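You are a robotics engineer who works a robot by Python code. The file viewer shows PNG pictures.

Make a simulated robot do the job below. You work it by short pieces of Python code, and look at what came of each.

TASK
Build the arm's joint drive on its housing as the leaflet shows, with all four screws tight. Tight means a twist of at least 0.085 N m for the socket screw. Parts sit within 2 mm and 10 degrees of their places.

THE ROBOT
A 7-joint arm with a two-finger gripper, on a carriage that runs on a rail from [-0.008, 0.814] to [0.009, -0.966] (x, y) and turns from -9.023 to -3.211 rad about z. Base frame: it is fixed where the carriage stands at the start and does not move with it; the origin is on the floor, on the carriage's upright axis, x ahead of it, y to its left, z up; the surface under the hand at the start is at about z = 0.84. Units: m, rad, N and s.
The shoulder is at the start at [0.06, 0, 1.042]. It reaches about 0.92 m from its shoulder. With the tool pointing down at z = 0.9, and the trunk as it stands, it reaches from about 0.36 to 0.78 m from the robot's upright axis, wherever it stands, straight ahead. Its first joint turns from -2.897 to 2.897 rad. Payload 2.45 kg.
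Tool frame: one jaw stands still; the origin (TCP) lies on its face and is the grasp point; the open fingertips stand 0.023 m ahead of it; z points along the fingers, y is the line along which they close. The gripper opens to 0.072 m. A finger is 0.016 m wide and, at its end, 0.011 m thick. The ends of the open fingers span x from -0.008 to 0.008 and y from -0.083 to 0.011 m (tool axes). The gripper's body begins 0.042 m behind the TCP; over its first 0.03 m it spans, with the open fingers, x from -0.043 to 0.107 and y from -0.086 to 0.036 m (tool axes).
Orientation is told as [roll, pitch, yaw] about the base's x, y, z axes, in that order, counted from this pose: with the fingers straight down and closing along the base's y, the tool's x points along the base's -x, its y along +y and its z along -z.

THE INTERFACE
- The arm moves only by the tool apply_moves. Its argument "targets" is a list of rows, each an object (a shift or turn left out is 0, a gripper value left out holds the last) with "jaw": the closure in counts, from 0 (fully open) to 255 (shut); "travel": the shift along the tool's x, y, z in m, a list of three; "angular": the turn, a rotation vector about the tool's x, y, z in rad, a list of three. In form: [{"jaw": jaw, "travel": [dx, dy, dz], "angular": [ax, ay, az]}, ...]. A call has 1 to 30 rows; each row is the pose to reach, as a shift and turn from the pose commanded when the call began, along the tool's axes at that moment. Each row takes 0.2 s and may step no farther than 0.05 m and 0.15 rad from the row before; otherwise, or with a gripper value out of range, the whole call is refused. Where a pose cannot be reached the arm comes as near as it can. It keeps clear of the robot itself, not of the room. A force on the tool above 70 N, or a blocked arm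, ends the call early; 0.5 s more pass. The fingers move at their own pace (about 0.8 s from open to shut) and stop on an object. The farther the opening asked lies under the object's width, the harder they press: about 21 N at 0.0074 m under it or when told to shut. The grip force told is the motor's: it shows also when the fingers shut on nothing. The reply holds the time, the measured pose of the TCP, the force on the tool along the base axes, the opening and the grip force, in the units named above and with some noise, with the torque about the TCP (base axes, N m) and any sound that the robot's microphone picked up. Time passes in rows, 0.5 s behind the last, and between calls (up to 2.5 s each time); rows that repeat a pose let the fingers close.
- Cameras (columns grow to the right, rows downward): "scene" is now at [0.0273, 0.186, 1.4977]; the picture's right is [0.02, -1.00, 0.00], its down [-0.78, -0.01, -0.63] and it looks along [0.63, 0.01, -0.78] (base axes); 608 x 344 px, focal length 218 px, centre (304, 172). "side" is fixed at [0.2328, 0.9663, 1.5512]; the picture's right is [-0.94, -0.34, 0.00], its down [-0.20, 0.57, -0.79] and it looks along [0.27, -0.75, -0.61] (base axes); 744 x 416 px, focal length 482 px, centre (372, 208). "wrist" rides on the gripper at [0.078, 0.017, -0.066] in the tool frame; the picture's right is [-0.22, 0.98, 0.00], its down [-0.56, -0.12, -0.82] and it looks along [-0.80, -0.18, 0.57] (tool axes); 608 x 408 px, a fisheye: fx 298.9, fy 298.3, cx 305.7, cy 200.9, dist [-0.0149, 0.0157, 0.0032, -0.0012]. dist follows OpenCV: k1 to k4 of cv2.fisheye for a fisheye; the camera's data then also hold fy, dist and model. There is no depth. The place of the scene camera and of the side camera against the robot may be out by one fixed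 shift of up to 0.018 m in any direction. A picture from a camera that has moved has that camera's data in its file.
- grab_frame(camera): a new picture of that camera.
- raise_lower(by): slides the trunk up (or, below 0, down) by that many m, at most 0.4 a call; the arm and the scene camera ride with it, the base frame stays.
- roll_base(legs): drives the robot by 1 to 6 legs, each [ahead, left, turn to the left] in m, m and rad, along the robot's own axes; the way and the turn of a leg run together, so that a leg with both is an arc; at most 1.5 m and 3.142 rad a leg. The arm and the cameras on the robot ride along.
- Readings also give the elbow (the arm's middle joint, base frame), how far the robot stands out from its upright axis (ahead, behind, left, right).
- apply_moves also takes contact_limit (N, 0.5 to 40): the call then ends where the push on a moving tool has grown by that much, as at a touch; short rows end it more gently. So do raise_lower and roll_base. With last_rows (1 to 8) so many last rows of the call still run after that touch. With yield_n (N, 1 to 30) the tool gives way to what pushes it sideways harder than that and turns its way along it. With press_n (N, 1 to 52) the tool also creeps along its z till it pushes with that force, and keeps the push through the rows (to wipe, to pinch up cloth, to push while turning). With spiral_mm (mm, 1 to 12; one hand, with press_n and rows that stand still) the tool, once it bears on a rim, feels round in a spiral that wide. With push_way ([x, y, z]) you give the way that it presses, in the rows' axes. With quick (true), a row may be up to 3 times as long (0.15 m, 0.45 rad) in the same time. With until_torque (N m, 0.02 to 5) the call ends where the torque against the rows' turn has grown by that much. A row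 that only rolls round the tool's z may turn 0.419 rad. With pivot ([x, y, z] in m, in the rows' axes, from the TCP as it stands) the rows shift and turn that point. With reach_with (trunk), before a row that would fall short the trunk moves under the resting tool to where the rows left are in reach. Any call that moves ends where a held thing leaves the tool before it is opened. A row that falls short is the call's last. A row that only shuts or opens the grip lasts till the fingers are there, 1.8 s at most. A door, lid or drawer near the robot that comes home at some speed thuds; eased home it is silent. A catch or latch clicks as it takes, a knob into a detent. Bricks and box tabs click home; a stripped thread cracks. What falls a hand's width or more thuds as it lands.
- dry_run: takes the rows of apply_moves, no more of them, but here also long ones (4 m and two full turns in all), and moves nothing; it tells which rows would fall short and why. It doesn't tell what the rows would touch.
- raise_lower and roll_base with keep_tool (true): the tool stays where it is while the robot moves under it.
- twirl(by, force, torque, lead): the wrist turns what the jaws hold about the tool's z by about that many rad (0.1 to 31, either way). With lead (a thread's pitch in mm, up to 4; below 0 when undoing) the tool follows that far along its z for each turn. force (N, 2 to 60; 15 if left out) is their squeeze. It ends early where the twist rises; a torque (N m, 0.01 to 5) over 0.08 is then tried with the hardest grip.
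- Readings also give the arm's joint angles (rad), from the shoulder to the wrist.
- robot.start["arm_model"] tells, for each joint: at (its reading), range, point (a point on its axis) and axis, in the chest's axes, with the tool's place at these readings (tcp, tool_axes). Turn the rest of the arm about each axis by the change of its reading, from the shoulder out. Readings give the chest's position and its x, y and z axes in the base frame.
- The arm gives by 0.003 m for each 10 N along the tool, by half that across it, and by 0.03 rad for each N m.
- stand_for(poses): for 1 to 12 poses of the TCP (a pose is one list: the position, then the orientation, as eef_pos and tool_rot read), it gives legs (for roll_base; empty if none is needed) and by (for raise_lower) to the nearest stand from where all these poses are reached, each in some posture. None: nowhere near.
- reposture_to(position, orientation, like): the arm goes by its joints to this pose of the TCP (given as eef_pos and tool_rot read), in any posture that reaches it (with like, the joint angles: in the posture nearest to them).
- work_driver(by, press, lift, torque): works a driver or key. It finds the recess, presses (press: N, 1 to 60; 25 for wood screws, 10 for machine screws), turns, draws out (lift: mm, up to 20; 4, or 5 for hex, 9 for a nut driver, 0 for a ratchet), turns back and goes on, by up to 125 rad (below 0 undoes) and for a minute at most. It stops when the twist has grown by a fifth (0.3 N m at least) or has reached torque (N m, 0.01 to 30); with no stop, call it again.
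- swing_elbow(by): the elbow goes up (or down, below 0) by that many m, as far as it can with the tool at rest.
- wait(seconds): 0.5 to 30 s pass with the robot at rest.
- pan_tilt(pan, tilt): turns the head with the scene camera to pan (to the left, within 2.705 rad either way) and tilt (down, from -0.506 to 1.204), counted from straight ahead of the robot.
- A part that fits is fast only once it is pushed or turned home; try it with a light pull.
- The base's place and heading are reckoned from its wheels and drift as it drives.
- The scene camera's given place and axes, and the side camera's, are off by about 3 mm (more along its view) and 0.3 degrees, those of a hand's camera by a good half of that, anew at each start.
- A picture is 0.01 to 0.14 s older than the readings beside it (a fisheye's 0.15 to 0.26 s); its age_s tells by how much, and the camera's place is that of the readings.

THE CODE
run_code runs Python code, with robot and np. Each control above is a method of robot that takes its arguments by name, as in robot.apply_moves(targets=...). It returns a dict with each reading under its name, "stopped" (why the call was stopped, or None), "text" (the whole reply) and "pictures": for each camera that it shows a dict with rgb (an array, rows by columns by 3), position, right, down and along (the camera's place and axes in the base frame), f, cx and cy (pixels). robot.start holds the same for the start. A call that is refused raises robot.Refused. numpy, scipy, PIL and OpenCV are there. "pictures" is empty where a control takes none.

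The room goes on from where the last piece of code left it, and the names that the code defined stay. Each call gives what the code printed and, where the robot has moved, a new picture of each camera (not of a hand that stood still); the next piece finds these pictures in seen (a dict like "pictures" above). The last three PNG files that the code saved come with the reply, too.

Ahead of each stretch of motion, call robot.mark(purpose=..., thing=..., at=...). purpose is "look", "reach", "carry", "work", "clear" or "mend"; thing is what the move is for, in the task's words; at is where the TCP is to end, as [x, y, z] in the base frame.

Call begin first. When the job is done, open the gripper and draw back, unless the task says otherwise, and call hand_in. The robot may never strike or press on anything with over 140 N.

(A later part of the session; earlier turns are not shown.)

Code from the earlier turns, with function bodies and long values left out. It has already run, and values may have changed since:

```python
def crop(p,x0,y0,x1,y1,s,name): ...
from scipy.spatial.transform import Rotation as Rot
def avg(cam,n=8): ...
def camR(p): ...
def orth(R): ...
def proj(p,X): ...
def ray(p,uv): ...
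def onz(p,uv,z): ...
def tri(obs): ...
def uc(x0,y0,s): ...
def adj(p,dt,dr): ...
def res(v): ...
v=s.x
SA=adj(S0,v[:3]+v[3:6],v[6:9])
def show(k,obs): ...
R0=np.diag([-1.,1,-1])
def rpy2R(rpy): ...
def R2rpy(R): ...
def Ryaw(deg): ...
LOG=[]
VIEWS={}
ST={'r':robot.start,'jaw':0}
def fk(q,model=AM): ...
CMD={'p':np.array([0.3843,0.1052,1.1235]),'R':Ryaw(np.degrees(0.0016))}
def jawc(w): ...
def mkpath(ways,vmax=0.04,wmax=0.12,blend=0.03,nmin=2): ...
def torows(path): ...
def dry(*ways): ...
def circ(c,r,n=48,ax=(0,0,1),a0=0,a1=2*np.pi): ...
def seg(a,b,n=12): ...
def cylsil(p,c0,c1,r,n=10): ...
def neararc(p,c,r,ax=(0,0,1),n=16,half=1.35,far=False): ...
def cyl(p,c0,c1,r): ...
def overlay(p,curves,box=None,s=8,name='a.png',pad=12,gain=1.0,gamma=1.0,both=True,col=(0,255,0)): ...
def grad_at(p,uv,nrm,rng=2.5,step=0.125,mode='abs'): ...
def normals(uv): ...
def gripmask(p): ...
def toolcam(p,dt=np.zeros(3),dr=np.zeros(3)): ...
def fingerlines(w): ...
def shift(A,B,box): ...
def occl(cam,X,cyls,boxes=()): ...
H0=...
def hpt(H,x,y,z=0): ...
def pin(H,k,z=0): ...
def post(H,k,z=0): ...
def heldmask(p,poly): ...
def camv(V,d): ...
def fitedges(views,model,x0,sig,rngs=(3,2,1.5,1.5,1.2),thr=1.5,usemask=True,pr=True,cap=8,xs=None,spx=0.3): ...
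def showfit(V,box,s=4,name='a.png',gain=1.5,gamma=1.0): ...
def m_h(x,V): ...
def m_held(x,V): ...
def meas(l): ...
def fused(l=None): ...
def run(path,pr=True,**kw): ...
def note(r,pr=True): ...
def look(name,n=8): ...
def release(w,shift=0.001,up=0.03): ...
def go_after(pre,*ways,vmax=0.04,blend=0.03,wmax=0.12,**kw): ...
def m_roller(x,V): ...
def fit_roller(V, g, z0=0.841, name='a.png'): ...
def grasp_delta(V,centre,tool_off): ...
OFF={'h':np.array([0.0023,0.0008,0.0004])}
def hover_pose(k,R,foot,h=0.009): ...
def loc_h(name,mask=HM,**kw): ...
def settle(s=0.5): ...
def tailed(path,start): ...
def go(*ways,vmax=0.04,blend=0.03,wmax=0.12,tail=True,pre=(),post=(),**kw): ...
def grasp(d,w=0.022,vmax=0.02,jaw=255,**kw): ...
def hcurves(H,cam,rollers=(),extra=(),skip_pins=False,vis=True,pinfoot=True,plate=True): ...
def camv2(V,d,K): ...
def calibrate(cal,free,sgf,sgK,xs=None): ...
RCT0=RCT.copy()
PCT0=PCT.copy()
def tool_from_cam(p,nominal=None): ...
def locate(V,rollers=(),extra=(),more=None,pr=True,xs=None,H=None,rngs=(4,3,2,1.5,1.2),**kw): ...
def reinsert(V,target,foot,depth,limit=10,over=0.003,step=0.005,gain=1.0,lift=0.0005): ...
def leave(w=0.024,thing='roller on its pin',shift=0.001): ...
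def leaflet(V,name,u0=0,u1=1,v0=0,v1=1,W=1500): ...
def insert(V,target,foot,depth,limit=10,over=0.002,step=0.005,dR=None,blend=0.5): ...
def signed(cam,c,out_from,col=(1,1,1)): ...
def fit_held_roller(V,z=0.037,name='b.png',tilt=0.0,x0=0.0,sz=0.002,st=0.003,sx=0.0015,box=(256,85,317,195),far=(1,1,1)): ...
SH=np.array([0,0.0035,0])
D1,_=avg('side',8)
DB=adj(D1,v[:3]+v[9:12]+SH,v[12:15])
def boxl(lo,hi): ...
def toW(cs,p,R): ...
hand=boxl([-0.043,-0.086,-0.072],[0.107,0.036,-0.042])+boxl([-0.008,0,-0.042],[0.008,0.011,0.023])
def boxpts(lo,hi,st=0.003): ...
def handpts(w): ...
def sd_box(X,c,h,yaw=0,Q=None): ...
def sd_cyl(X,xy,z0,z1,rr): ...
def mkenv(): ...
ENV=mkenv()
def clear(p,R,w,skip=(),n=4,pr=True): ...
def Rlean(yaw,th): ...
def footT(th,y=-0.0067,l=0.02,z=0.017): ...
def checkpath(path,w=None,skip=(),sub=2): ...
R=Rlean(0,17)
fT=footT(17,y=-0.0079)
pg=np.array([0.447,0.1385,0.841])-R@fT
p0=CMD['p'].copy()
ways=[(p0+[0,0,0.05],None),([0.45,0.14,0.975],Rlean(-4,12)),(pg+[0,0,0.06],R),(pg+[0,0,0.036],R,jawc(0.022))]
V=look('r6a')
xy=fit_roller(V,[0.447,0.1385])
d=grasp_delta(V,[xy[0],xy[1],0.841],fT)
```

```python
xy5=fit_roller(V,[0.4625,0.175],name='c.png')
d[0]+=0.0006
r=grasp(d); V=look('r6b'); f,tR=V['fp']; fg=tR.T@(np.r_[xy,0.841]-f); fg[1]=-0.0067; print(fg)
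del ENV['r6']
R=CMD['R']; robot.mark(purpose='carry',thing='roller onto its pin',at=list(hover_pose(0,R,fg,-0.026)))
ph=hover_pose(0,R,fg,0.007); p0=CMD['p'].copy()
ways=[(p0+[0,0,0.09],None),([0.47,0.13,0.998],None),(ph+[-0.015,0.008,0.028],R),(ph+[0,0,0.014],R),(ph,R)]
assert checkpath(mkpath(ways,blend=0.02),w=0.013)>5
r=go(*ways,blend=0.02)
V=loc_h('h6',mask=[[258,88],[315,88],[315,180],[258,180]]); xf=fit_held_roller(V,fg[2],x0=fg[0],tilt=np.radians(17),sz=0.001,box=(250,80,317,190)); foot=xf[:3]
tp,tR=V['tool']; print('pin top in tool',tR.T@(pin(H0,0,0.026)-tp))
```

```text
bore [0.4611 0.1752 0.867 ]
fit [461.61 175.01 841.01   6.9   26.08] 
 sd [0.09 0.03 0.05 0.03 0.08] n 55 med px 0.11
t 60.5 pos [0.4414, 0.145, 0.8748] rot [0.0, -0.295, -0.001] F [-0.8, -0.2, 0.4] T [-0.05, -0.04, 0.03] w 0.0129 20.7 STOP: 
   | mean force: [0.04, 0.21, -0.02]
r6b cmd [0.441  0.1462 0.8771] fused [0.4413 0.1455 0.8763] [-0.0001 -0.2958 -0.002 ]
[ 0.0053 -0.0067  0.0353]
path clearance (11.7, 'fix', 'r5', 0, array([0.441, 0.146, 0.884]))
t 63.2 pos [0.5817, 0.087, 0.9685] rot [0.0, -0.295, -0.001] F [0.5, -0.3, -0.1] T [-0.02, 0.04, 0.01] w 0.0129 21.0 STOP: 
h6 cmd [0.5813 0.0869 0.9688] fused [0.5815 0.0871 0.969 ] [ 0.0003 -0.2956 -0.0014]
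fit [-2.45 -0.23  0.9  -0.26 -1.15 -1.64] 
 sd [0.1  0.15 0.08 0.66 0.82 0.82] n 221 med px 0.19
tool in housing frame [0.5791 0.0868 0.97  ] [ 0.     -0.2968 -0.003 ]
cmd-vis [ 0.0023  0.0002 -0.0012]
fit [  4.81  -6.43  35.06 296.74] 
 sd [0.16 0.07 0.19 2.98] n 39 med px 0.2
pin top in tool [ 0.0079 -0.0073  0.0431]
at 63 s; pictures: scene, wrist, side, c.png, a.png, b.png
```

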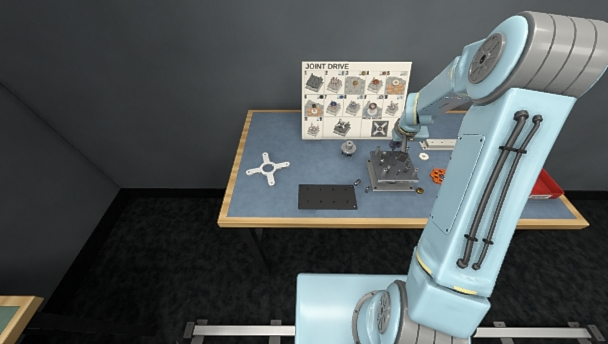

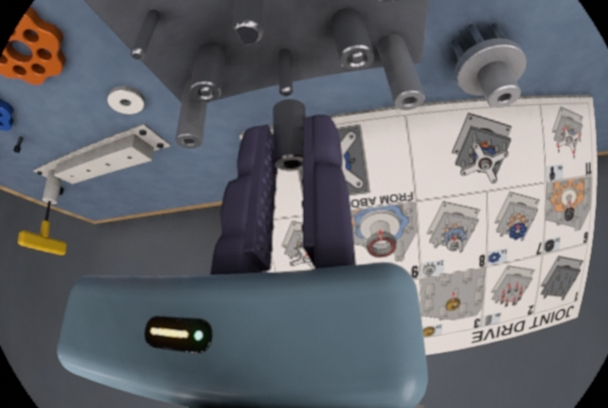

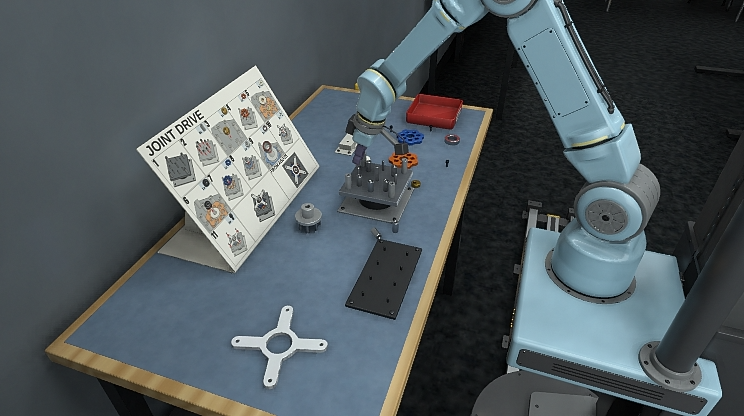

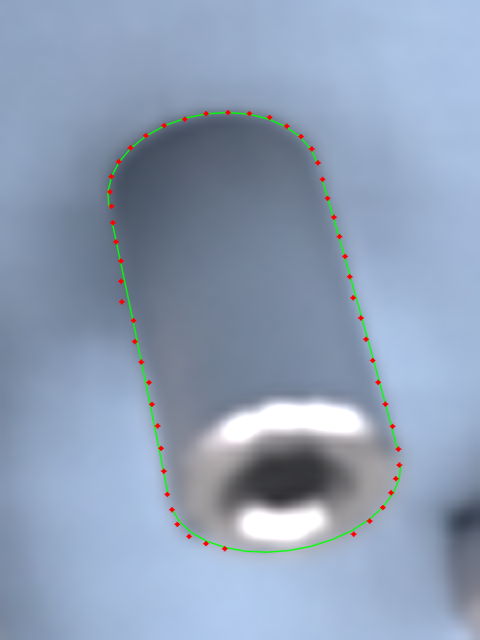

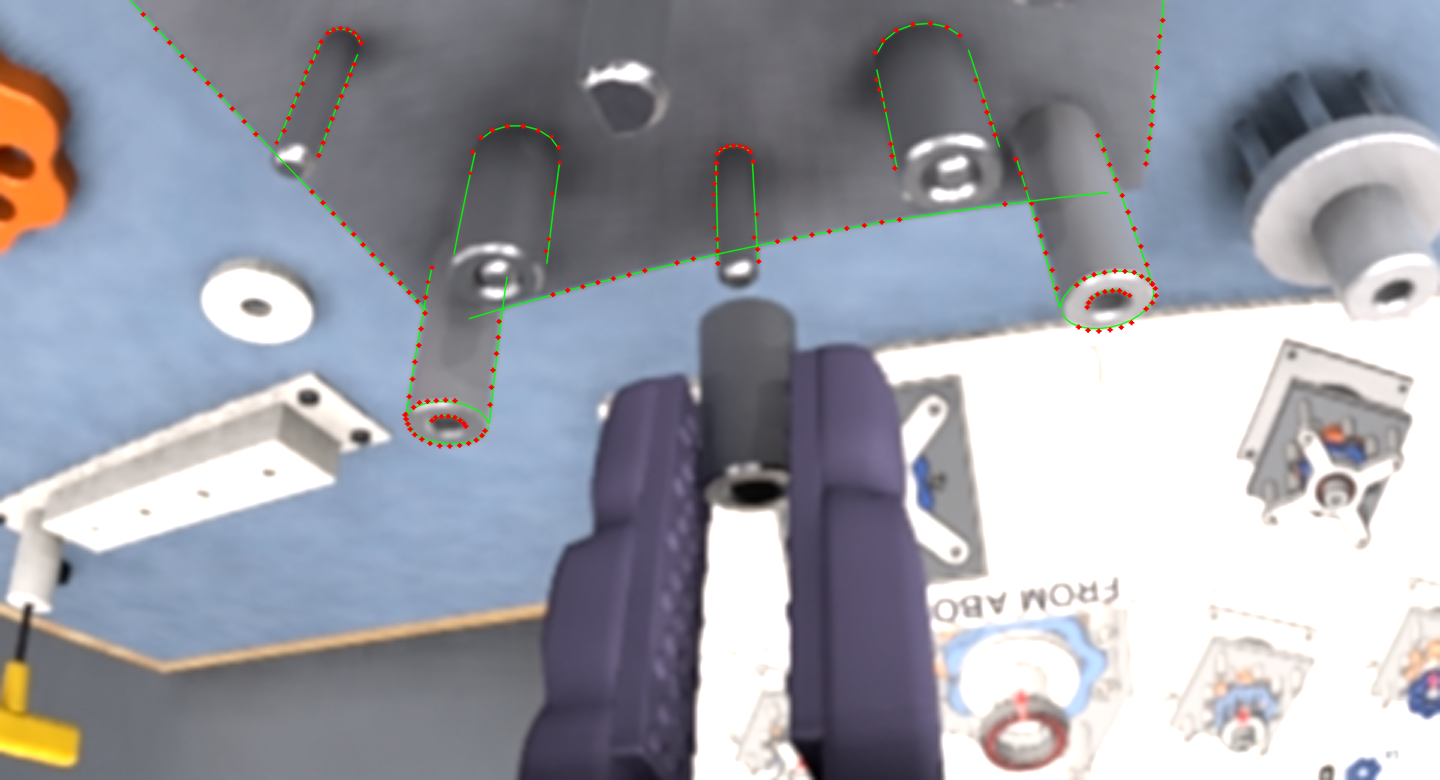

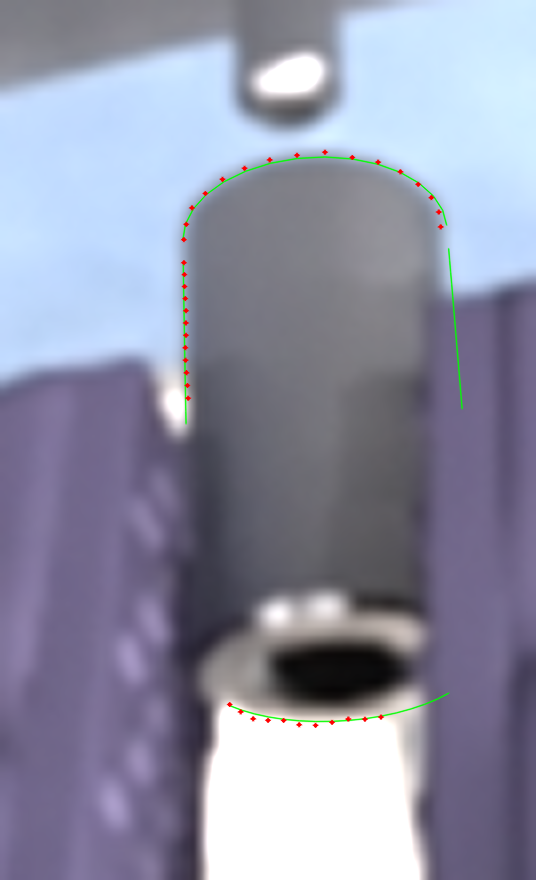

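```python
foot=np.array([0.0049,-0.00655,0.0351])
e=insert(V,pin(H0,0,0.026),foot,0.026,blend=0.3)
V=loc_h('i6',mask=[[258,88],[315,88],[315,180],[258,180]]); tp,tR=V['tool']; print('pin foot in tool',tR.T@(pin(H0,0,0)-tp))
```

```text
shift [-0.0004 -0.0006  0.    ] gap 0.008538405966520779
t 65.8 pos [0.5806, 0.085, 0.935] rot [0.002, -0.293, -0.001] F [-2.3, 2.7, -0.2] T [0.02, 0.01, 0.01] w 0.0124 20.7 STOP: stopped in row 9: the force on the tool changed by as much as was asked; the commanded pose now lies on the row's line, as far along as the tool got
went 33.0 of 34.5
i6 cmd [0.581  0.0864 0.9361] fused [0.5806 0.0863 0.9361] [ 0.0016 -0.2943 -0.0016]
fit [-2.38  0.1   0.09 -3.44  0.52 -3.32] 
 sd [0.08 0.09 0.07 0.47 0.81 0.72] n 177 med px 0.25
tool in housing frame [0.5782 0.086  0.9362] [-0.002  -0.2938 -0.0038]
cmd-vis [ 0.0028  0.0004 -0.0001]
pin foot in tool [ 0.0046 -0.0065  0.0359]
at 66 s; pictures: scene, wrist, side, a.png
```

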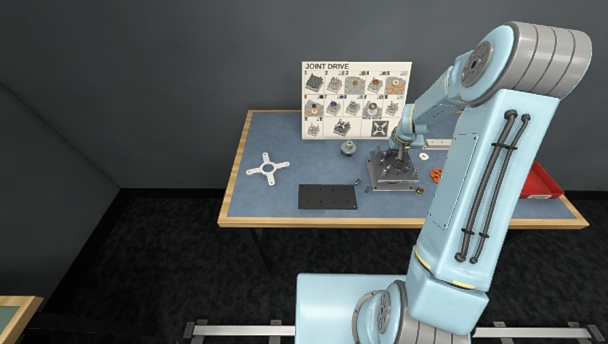

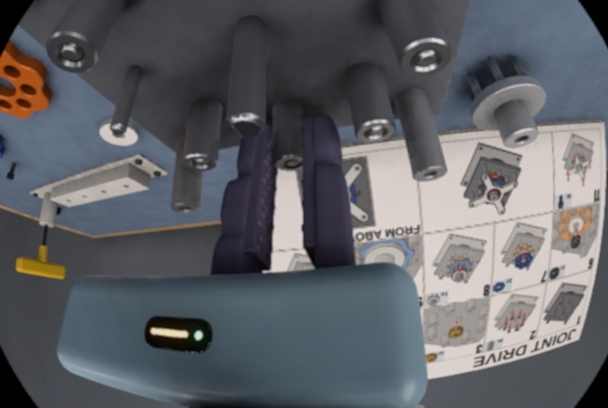

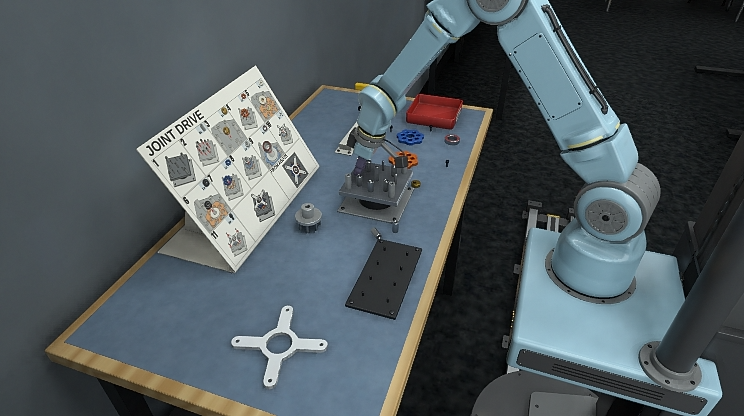

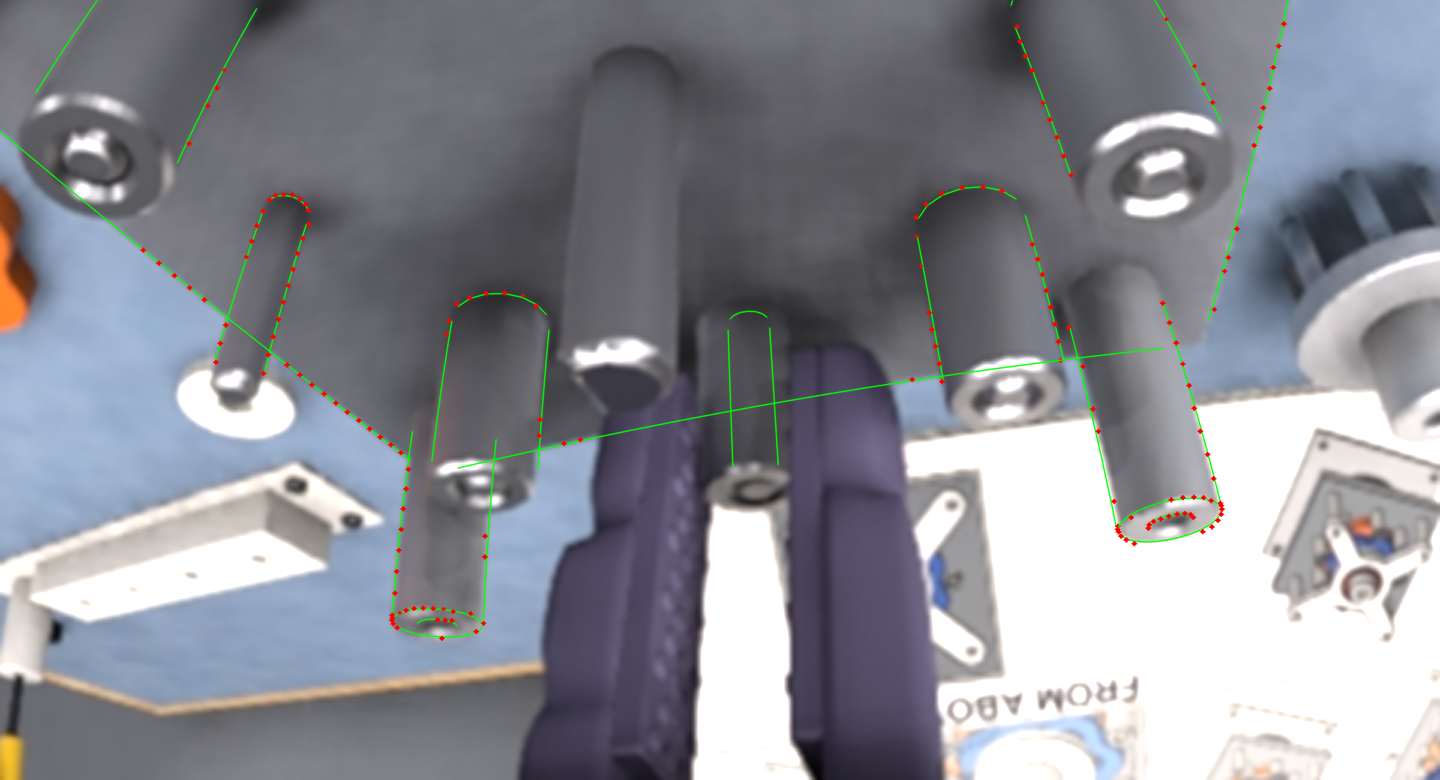

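```python
ROLL={0,1,2,3,5,7}
leave(w=0.018)
R=Rlean(-32,17); fT=footT(17,y=-0.0079); pg=np.array([*xy5,0.841])-R@fT
robot.mark(purpose='reach',thing='seventh roller',at=list(pg))
p0=CMD['p'].copy()
ways=[(p0+[0,0,0.055],None),([0.50,0.15,0.99],Rlean(-18,17),jawc(0.022)),(pg+[0,0,0.075],R),(pg+[0,0,0.036],R,jawc(0.022))]
assert checkpath(mkpath(ways,blend=0.02),skip=('pin0',))>2
r=go(*ways,blend=0.02)
V=look('r5a')
xy=fit_roller(V,xy5)
d=grasp_delta(V,[xy[0],xy[1],0.841],fT); print(d)
crop(V,300,20,480,170,7,'b.png')
```

```text
t 67.0 pos [0.5808, 0.0866, 0.9345] rot [0.002, -0.295, -0.001] F [-0.2, 1.1, -1.1] T [0.02, -0.01, 0.03] w 0.0174 0.0 STOP: 
path clearance (3.9, 'mov', 'pin7', 0, array([0.581, 0.087, 0.944]))
t 69.5 pos [0.4602, 0.1824, 0.9115] rot [0.003, -0.295, -0.559] F [0.3, -0.3, -0.5] T [0.01, 0.0, 0.02] w 0.0229 0.0 STOP: 
r5a cmd [0.4616 0.1843 0.9133] fused [0.4609 0.1842 0.9129] [ 0.0019 -0.2952 -0.559 ]
bore [0.4622 0.1776 0.867 ]
fit [462.09 177.43 840.99   6.76  25.95] 
 sd [0.13 0.12 0.05 0.03 0.1 ] n 38 med px 0.25
[ 0.0012  0.0025 -0.0357]
at 70 s; pictures: scene, wrist, side, a.png, b.png
```

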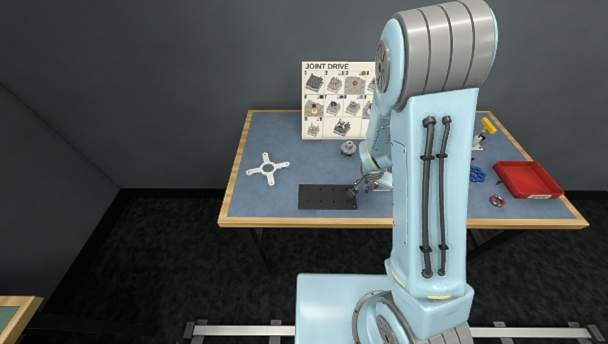

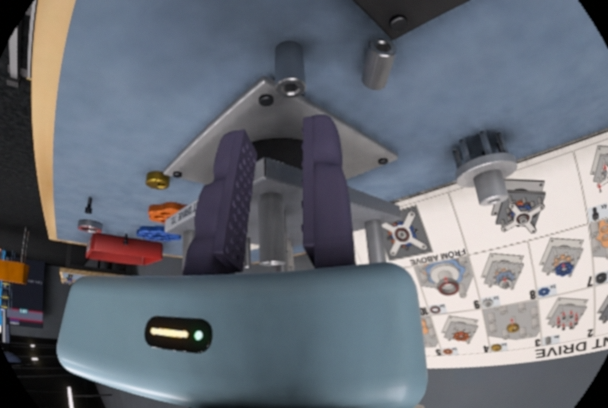

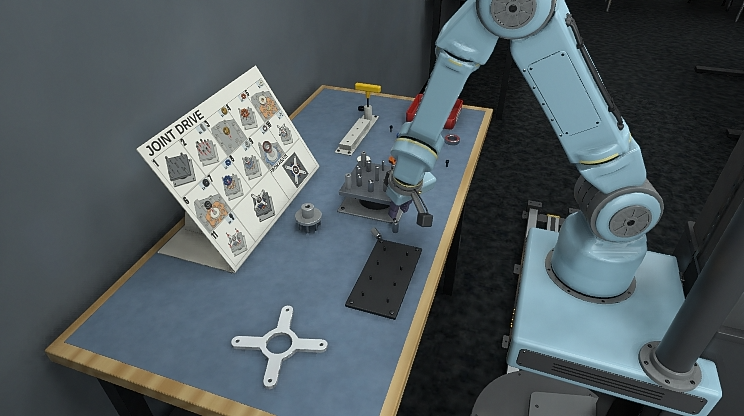

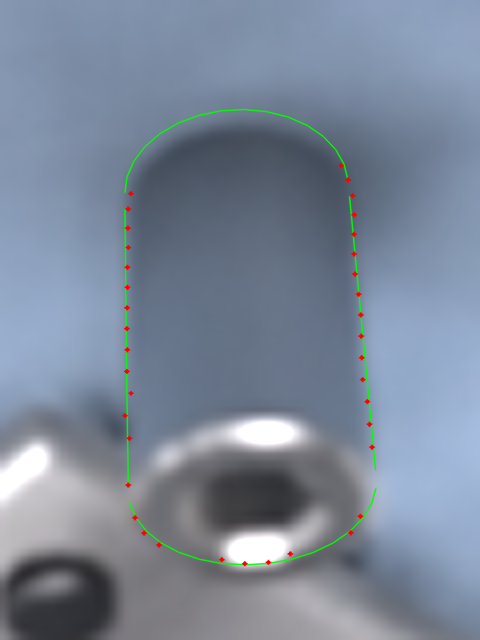

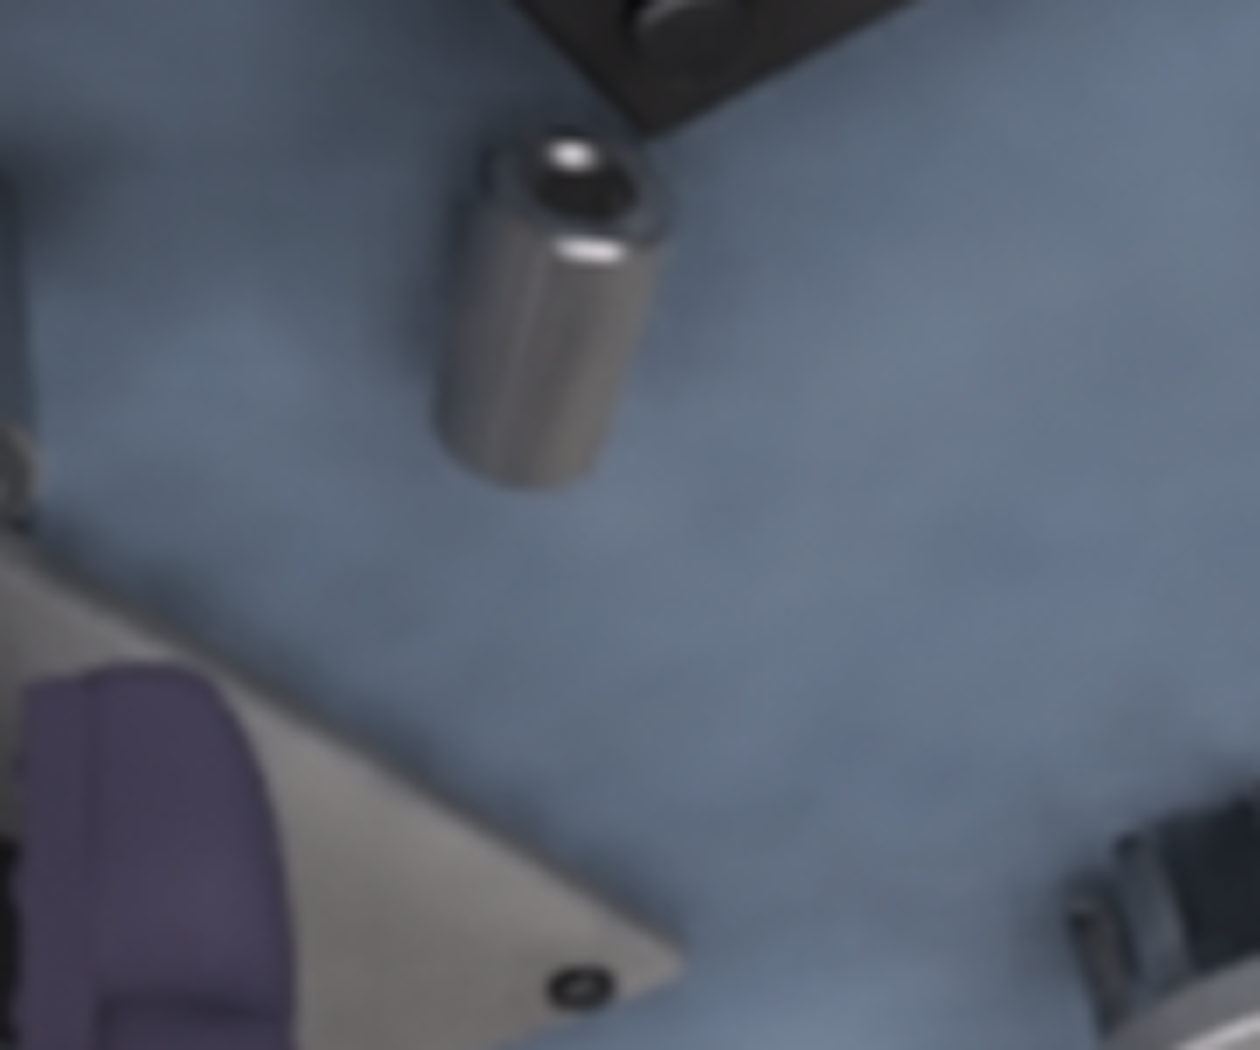

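```python
def fit_roller2(V,c,z0=0.841,name='a.png'):
    x=fitedges([V],m_roller,[c[0],c[1],z0,0.0069,0.026],[0.002,0.002,0.00005,0.00002,0.0001],rngs=(3,2,1.5,1.2),thr=0.8,cap=4)
    u=proj(V,[[x[0],x[1],z0+0.013]])[0].astype(int); showfit(V,(max(u[0]-30,0),max(u[1]-40,0),u[0]+30,u[1]+40),s=8,name=name,gain=1.8)
    return x[:2]
xy=fit_roller2(V,[0.4636,0.1762])
d=grasp_delta(V,[xy[0],xy[1],0.841],fT); print(d)
def m_lying(x,V):
    ax=np.array([np.cos(x[2]),np.sin(x[2]),0]); c=np.array([x[0],x[1],0.848]); s=np.sign((V['position']-c)@ax)
    n_,f_=c+s*0.013*ax,c-s*0.013*ax
    return cylsil(V,c-0.011*ax,c+0.011*ax,0.0069,14)+[neararc(V,f_+s*0.0005*ax,0.0069,ax,half=1.5),neararc(V,n_-s*0.0005*ax,0.0069,ax,far=True,half=1.5)]
g=onz(V,uc(300,20,7)(580,185),0.848)[0]; print(g)
for n in ('r5a','r6a','r6b','r8a'):
    x4=fitedges([VIEWS[n]],m_lying,[0.4985,0.2055,-0.72],[0.002,0.002,0.1],rngs=(4,3,2,1.5,1.2),thr=0.8,cap=4)
    if n in('r5a','r6a'):
        u=proj(VIEWS[n],[[x4[0],x4[1],0.848]])[0].astype(int); showfit(VIEWS[n],(u[0]-40,u[1]-40,u[0]+40,u[1]+40),s=8,name='b.png' if n=='r5a' else 'c.png')
```

```text
fit [463.11 176.59 841.     6.89  26.05] 
 sd [0.06 0.06 0.05 0.02 0.08] n 47 med px 0.17
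[ 0.0022  0.0017 -0.0357]
[0.4878 0.2139 0.848 ]
fit [ 496.99  205.11 -751.53] 
 sd [0.07 0.05 4.43] n 47 med px 0.2
fit [ 496.09  203.1  -757.07] 
 sd [0.07 0.05 9.32] n 51 med px 0.2
fit [ 496.31  203.47 -762.83] 
 sd [ 0.09  0.05 11.41] n 46 med px 0.1
fit [ 496.71  205.81 -746.38] 
 sd [0.11 0.1  5.7 ] n 49 med px 0.12
at 70 s; pictures: a.png, b.png, c.png
```

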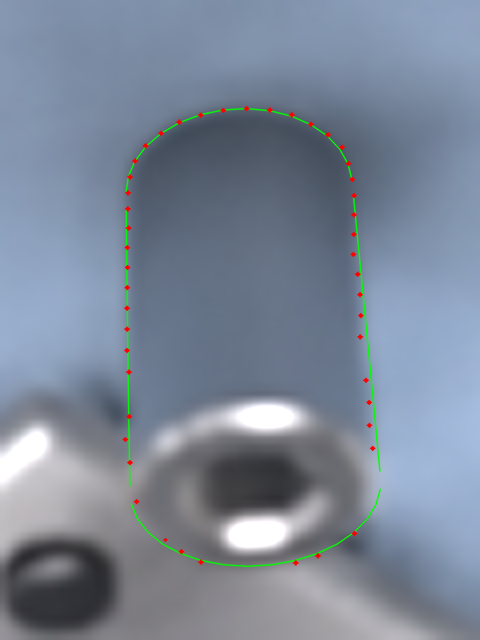

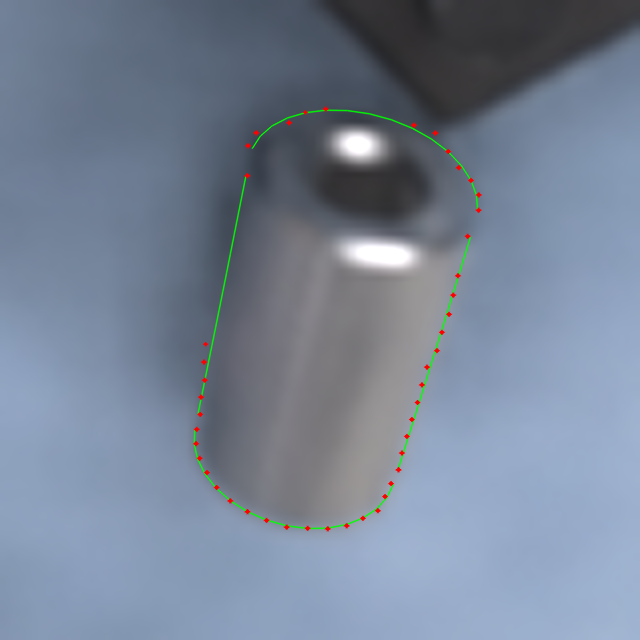

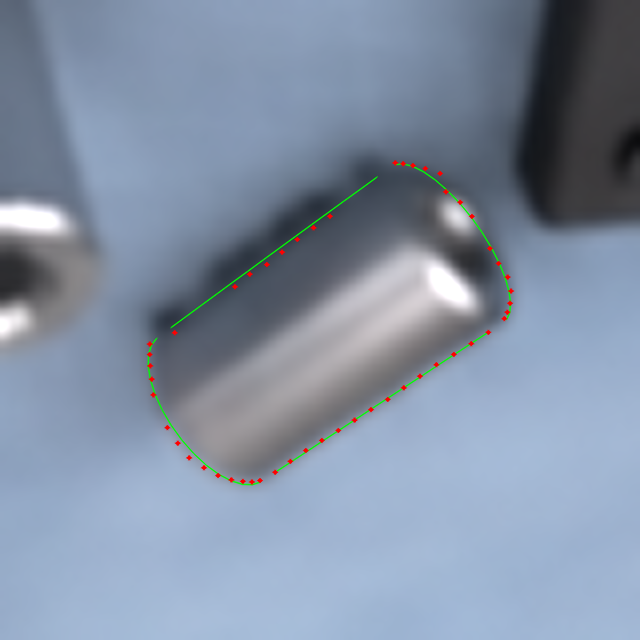

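```python
r=grasp(d); V=look('r5b'); f,tR=V['fp']; fg=tR.T@(np.r_[xy,0.841]-f); fg[1]=-0.0066; print(fg)
del ENV['r5']
R=Rlean(0,17); robot.mark(purpose='carry',thing='roller onto its pin',at=list(hover_pose(4,R,fg,-0.026)))
ph=hover_pose(4,R,fg,0.007); p0=CMD['p'].copy()
ways=[(p0+[0,0,0.075],None),([0.466,0.16,0.995],Rlean(-20,17)),(ph+[-0.005,0.018,0.026],R),(ph+[0,0,0.014],R),(ph,R)]
assert checkpath(mkpath(ways,blend=0.02),w=0.013)>5
r=go(*ways,blend=0.02)
V=loc_h('h7',mask=[[258,88],[315,88],[315,180],[258,180]]); xf=fit_held_roller(V,fg[2],x0=fg[0],tilt=np.radians(17),sz=0.001,box=(250,80,317,190)); foot=xf[:3]
tp,tR=V['tool']; print('pin top in tool',tR.T@(pin(H0,4,0.026)-tp))
```

```text
t 71.2 pos [0.4628, 0.1847, 0.8755] rot [0.003, -0.295, -0.559] F [-0.5, -0.5, 0.8] T [0.06, 0.0, 0.01] w 0.0128 21.0 STOP: 
   | mean force: [-0.16, 0.0, 0.1]
r5b cmd [0.4638 0.186  0.8776] fused [0.4636 0.186  0.8769] [ 0.0026 -0.2955 -0.5589]
[ 0.0061 -0.0066  0.0357]
path clearance (12.3, 'mov', 'plate', 1, array([0.464, 0.186, 0.919]))
t 74.1 pos [0.4911, 0.0843, 0.9689] rot [-0.001, -0.297, -0.008] F [0.6, -0.4, -1.2] T [0.01, 0.01, 0.0] w 0.0128 20.8 STOP: 
h7 cmd [0.4911 0.086  0.9694] fused [0.4912 0.086  0.9696] [ 0.0003 -0.2973 -0.0069]
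fit [-1.91 -0.89  0.26 -0.31 -1.19  1.45] 
 sd [0.05 0.09 0.07 0.46 0.5  0.44] n 287 med px 0.21
tool in housing frame [0.4894 0.0852 0.97  ] [-0.     -0.2985 -0.0053]
cmd-vis [ 0.0017  0.0008 -0.0006]
fit [  6.8   -6.59  34.87 297.23] 
 sd [0.17 0.06 0.18 2.99] n 39 med px 0.14
pin top in tool [ 0.0091 -0.0066  0.0427]
at 74 s; pictures: scene, wrist, side, a.png, b.png
```

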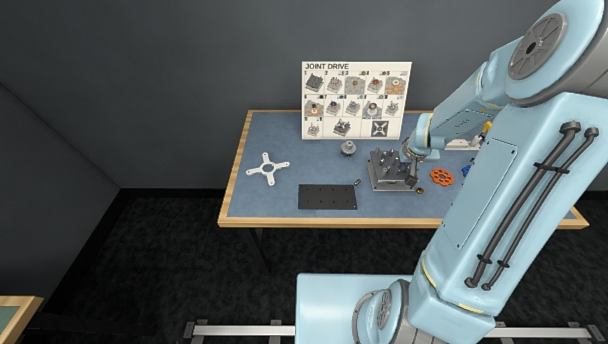

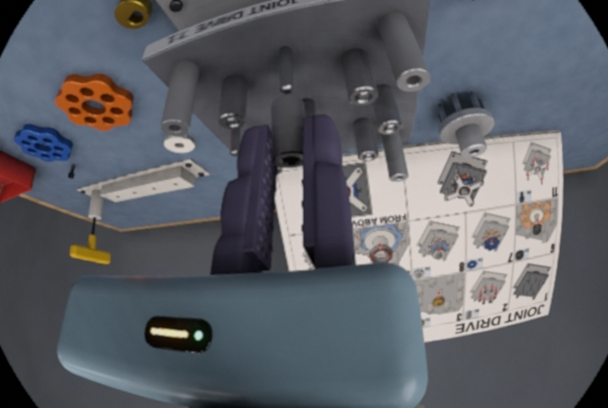

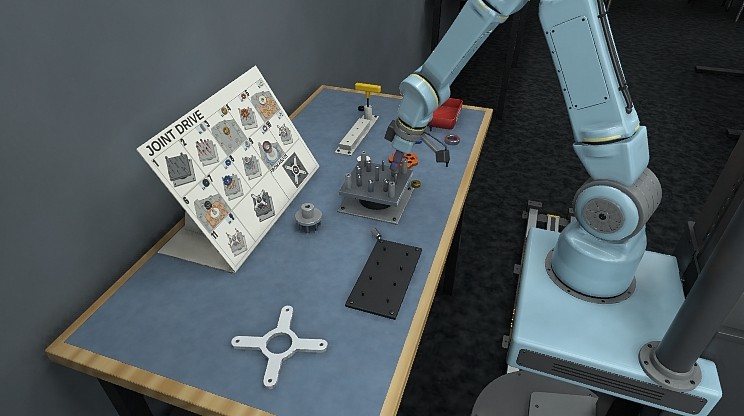

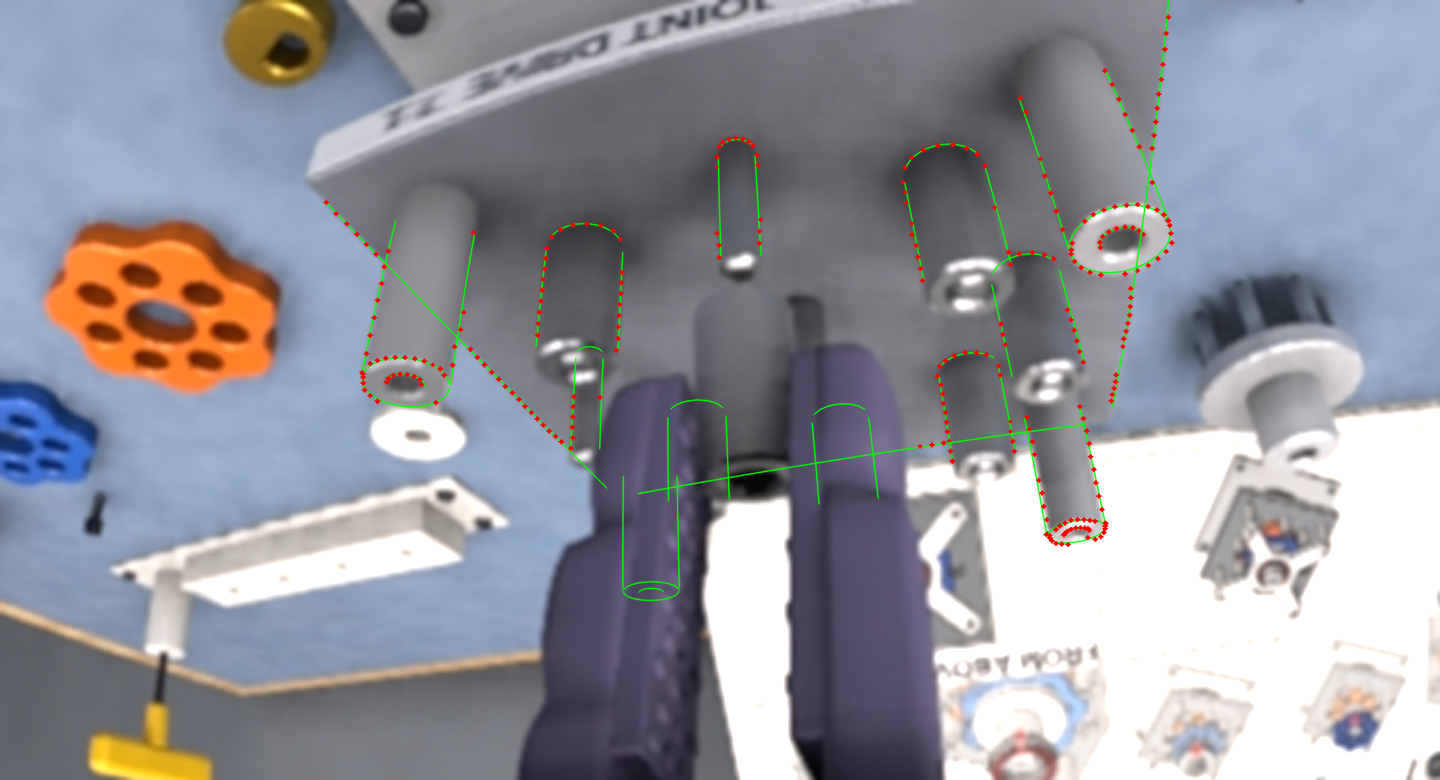

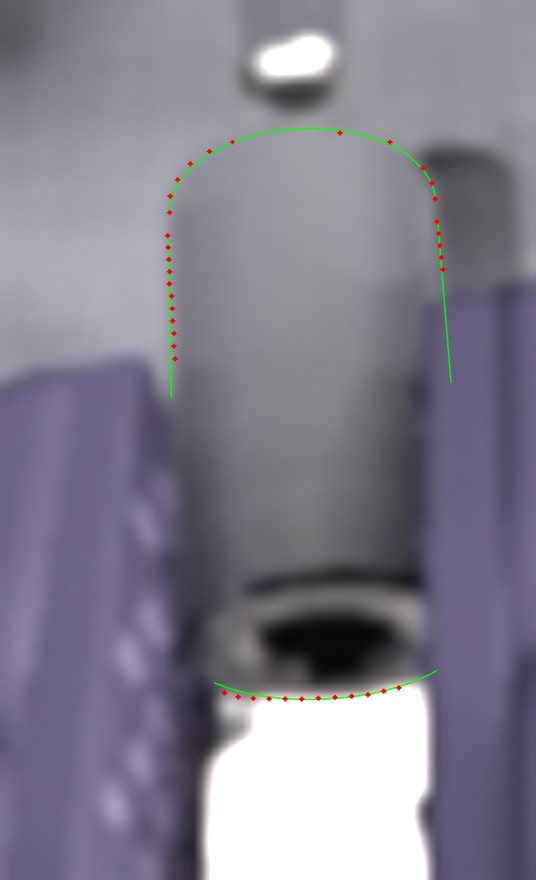

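```python
foot=np.array([0.0066,-0.0066,0.0351])
e=insert(V,pin(H0,4,0.026),foot,0.026,blend=0.2)
V=loc_h('i7',mask=[[258,88],[315,88],[315,180],[258,180]]); tp,tR=V['tool']; print('pin foot in tool',tR.T@(pin(H0,4,0)-tp))
print(LOG[-1]['joint angles'])
```

```text
shift [0.0001 0.     0.    ] gap 0.007996868584741357
t 76.1 pos [0.4902, 0.0847, 0.9362] rot [-0.001, -0.297, -0.006] F [-3.4, 0.1, 8.1] T [0.03, 0.05, -0.04] w 0.0128 20.4 STOP: 
went 33.5 of 34.0
i7 cmd [0.4912 0.086  0.9334] fused [0.4906 0.0862 0.9352] [-0.0009 -0.2976 -0.0053]
fit [-2.21 -0.9   1.3  -0.51 -2.42  2.34] 
 sd [0.05 0.09 0.07 0.43 0.53 0.57] n 210 med px 0.26
tool in housing frame [0.4885 0.0855 0.9368] [-0.0014 -0.3    -0.0028]
cmd-vis [ 0.0026  0.0005 -0.0034]
pin foot in tool [ 0.0062 -0.0068  0.0361]
[0.398, 0.482, 0.14, 2.218, 0.052, 0.185, -0.421]
at 76 s; pictures: scene, wrist, side, a.png
```

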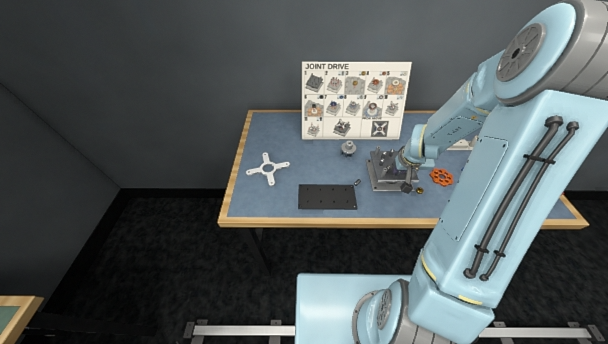

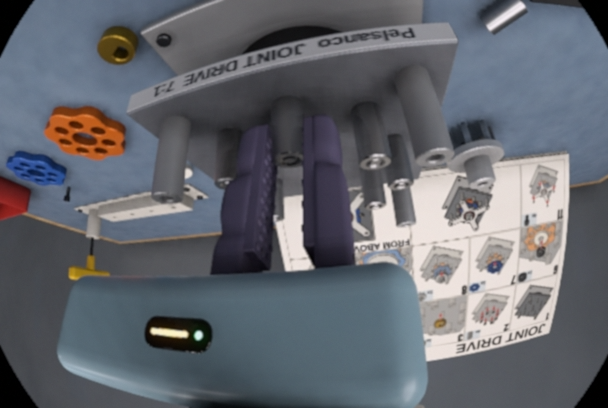

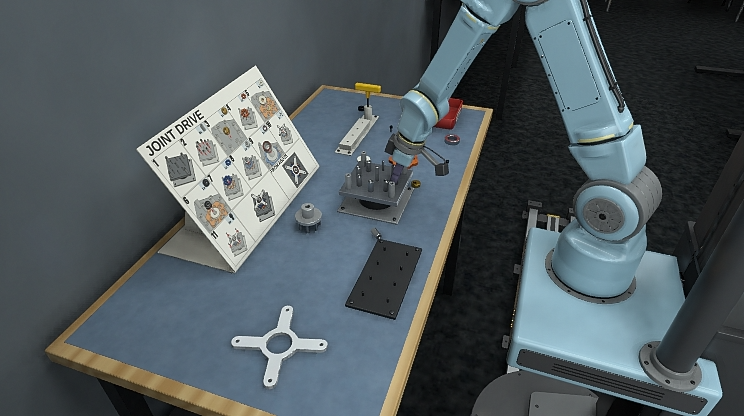

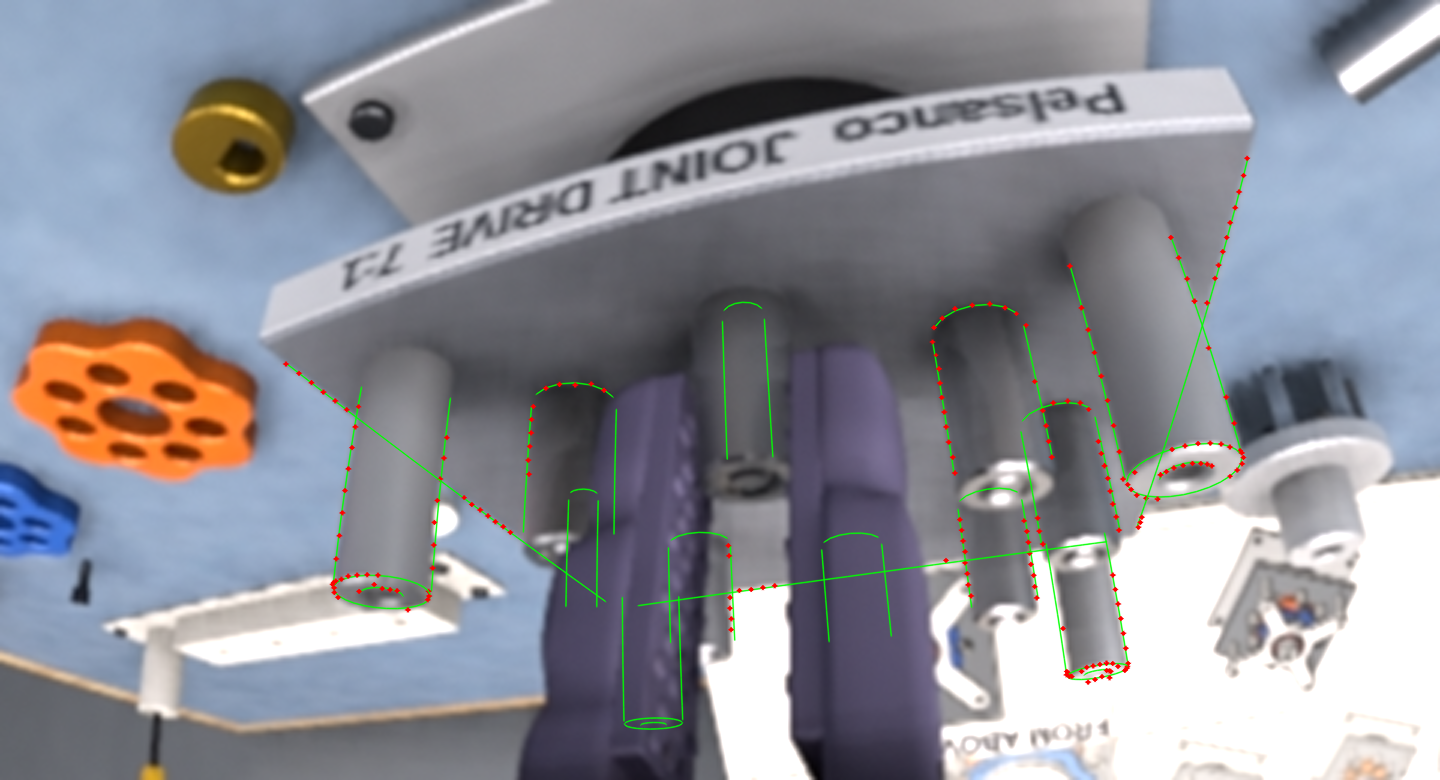

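```python
ROLL={0,1,2,3,4,5,7}
for n,uv in (('r5a',uc(300,20,7)(648,135)),):
    print('rack corner',onz(VIEWS[n],uv,0.847),onz(VIEWS[n],uv,0.849))
ENV['rack']=lambda X: sd_box(X,np.array([0.434,0.314,0.845]),np.array([0.053,0.096,0.004]))
ENV['pegs']=lambda X: np.min([sd_cyl(X,[x_,y_],0.845,0.858,0.003) for x_ in (0.408,0.462) for y_ in (0.247,0.292,0.337,0.382)],0)
c4=np.array([0.4967,0.2048,0.848]); a4=np.radians(-43.2); ax4=np.array([np.cos(a4),np.sin(a4),0])
def lying_grasp(th,gap=0.0012,hc=0.0018,back=0.0065):
    R=Rlean(np.degrees(a4),th); corner=c4-ax4*(0.013-back)+R[:,1]*(0.007+gap); corner[2]=0.841+hc
    p=corner-R@np.array([0.008,0,0.023]); foot=R.T@(c4+0.013*ax4-p); foot[1]=-0.0066
    return p,R,foot
for th in (30,35,40):
    p,R,ft=lying_grasp(th); print(th,p,ft,end=' '); clear(p,R,0.022,n=7)
    for yw in (-90,-70):
        Rp=Rlean(yw,th-90); pp=pin(H0,6)+OFF['h']-Rp@ft; print('  place',yw,pp,end=' '); clear(pp,Rp,0.018,skip=('pin6',),n=5)
p,R,ft=lying_grasp(35); Rp=Rlean(-90,-55); pp=pin(H0,6)+OFF['h']-Rp@ft
dry((CMD['p']+[0,0,0.05],None),(p+[0,0,0.04],R),(p,R),(p+[0,0,0.1],R),([0.53,0.1,1.02],Rlean(-65,-10)),(pp+[0,0,0.06],Rp),(pp,Rp))
```

```text
rack corner [[0.4877 0.2198 0.847 ]] [[0.4859 0.2203 0.849 ]]
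30 [0.4942 0.2184 0.8667] [-0.0115 -0.0066  0.0282] [(1.8, 'fix', 'table'), (1.8, 'mov', 'table'), (7.4, 'fix', 'rack'), (12.2, 'cam', 'pegs'), (15.2, 'mov', 'rack'), (18.0, 'cam', 'rack'), (26.0, 'cam', 'table')]
  place -90 [0.5481 0.0156 0.9246] [(5.2, 'mov', 'pin5'), (5.6, 'fix', 'plate'), (5.6, 'mov', 'plate'), (9.3, 'fix', 'pin7'), (16.6, 'fix', 'motorcan')]
  place -70 [0.5541 0.019  0.9246] [(5.6, 'fix', 'plate'), (5.6, 'mov', 'plate'), (9.6, 'fix', 'pin7'), (11.3, 'mov', 'pin5'), (15.6, 'fix', 'motorcan')]
35 [0.4927 0.2198 0.8662] [-0.011  -0.0066  0.0299] [(1.8, 'fix', 'table'), (1.8, 'mov', 'table'), (6.6, 'fix', 'rack'), (6.8, 'cam', 'pegs'), (8.7, 'cam', 'rack'), (13.8, 'mov', 'rack'), (16.7, 'cam', 'table')]
  place -90 [0.5481 0.0161 0.9266] [(5.2, 'mov', 'pin5'), (6.4, 'fix', 'plate'), (6.4, 'mov', 'plate'), (9.3, 'fix', 'pin7'), (17.4, 'mov', 'post2')]
  place -70 [0.5539 0.0195 0.9266] [(6.4, 'fix', 'plate'), (6.4, 'mov', 'plate'), (9.6, 'fix', 'pin7'), (11.3, 'mov', 'pin5'), (16.6, 'fix', 'motorcan')]
40 [0.4913 0.2212 0.8656] [-0.0103 -0.0066  0.0316] [(-3.2, 'cam', 'rack'), (1.8, 'fix', 'table'), (1.8, 'mov', 'table'), (4.8, 'cam', 'table'), (5.2, 'cam', 'pegs'), (5.8, 'fix', 'rack'), (12.3, 'mov', 'rack')]
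  place -90 [0.5481 0.0168 0.9287] [(5.2, 'mov', 'pin5'), (7.2, 'fix', 'plate'), (7.2, 'mov', 'plate'), (9.3, 'fix', 'pin7'), (17.2, 'mov', 'post2')]
  place -70 [0.5537 0.0201 0.9287] [(7.2, 'fix', 'plate'), (7.2, 'mov', 'plate'), (9.6, 'fix', 'pin7'), (11.3, 'mov', 'pin5'), (17.0, 'fix', 'post3')]
every row is in reach
at 76 s; pictures: scene, wrist, side
```

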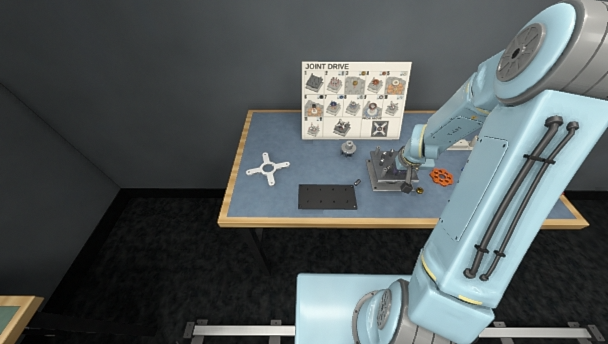

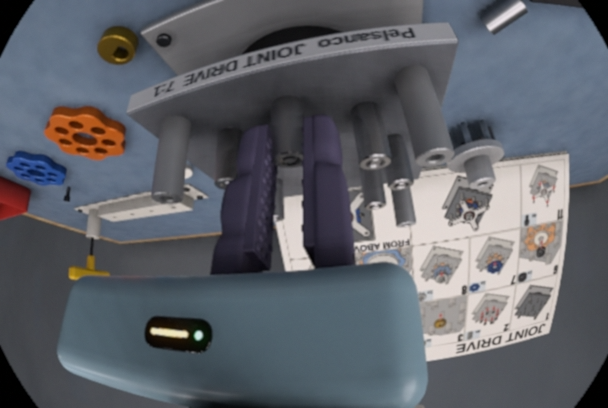

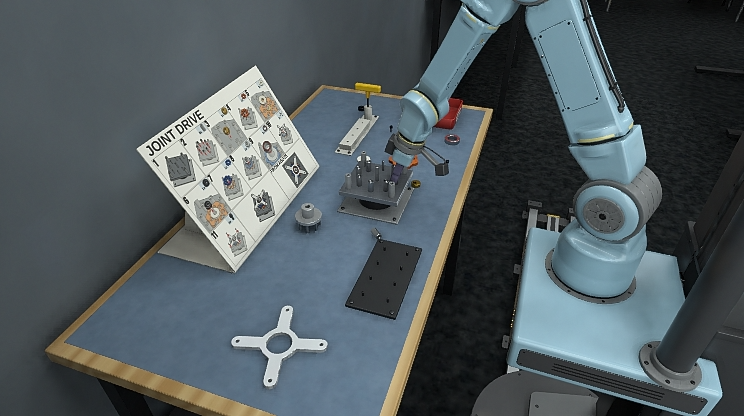

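```python
leave(w=0.018)
pg,R,ft=lying_grasp(33)
robot.mark(purpose='reach',thing='lying roller',at=list(pg))
p0=CMD['p'].copy()
ways=[(p0+[0,0,0.055],None),([0.485,0.185,0.98],Rlean(-28,25),jawc(0.024)),(pg+[0,0,0.065],R),(pg+[0,0,0.022],R,jawc(0.024))]
assert checkpath(mkpath(ways,blend=0.02),skip=('pin4',))>2
r=go(*ways,blend=0.02)
V=look('r4a')
x4=fitedges([V],m_lying,[c4[0],c4[1],a4],[0.002,0.002,0.05],rngs=(4,3,2,1.5,1.2),thr=0.8,cap=4)
u=proj(V,[[x4[0],x4[1],0.848]])[0].astype(int); showfit(V,(u[0]-50,max(u[1]-50,0),u[0]+50,u[1]+50),s=8)
```

```text
t 77.0 pos [0.4914, 0.0857, 0.9369] rot [-0.001, -0.297, -0.006] F [1.3, -0.8, 0.3] T [-0.01, 0.0, 0.03] w 0.0178 0.1 STOP: 
path clearance (3.8, 'mov', 'pin5', 0, array([0.491, 0.087, 0.944]))
t 80.2 pos [0.4946, 0.217, 0.8853] rot [0.001, -0.575, -0.754] F [1.1, -0.4, -0.7] T [0.02, 0.0, 0.01] w 0.0237 0.1 STOP: 
r4a cmd [0.4933 0.2192 0.8884] fused [0.4934 0.2187 0.8872] [ 0.0015 -0.5753 -0.7545]
fit [ 497.44  205.59 -773.75] 
 sd [0.12 0.12 7.01] n 21 med px 0.38
at 80 s; pictures: scene, wrist, side, a.png
```

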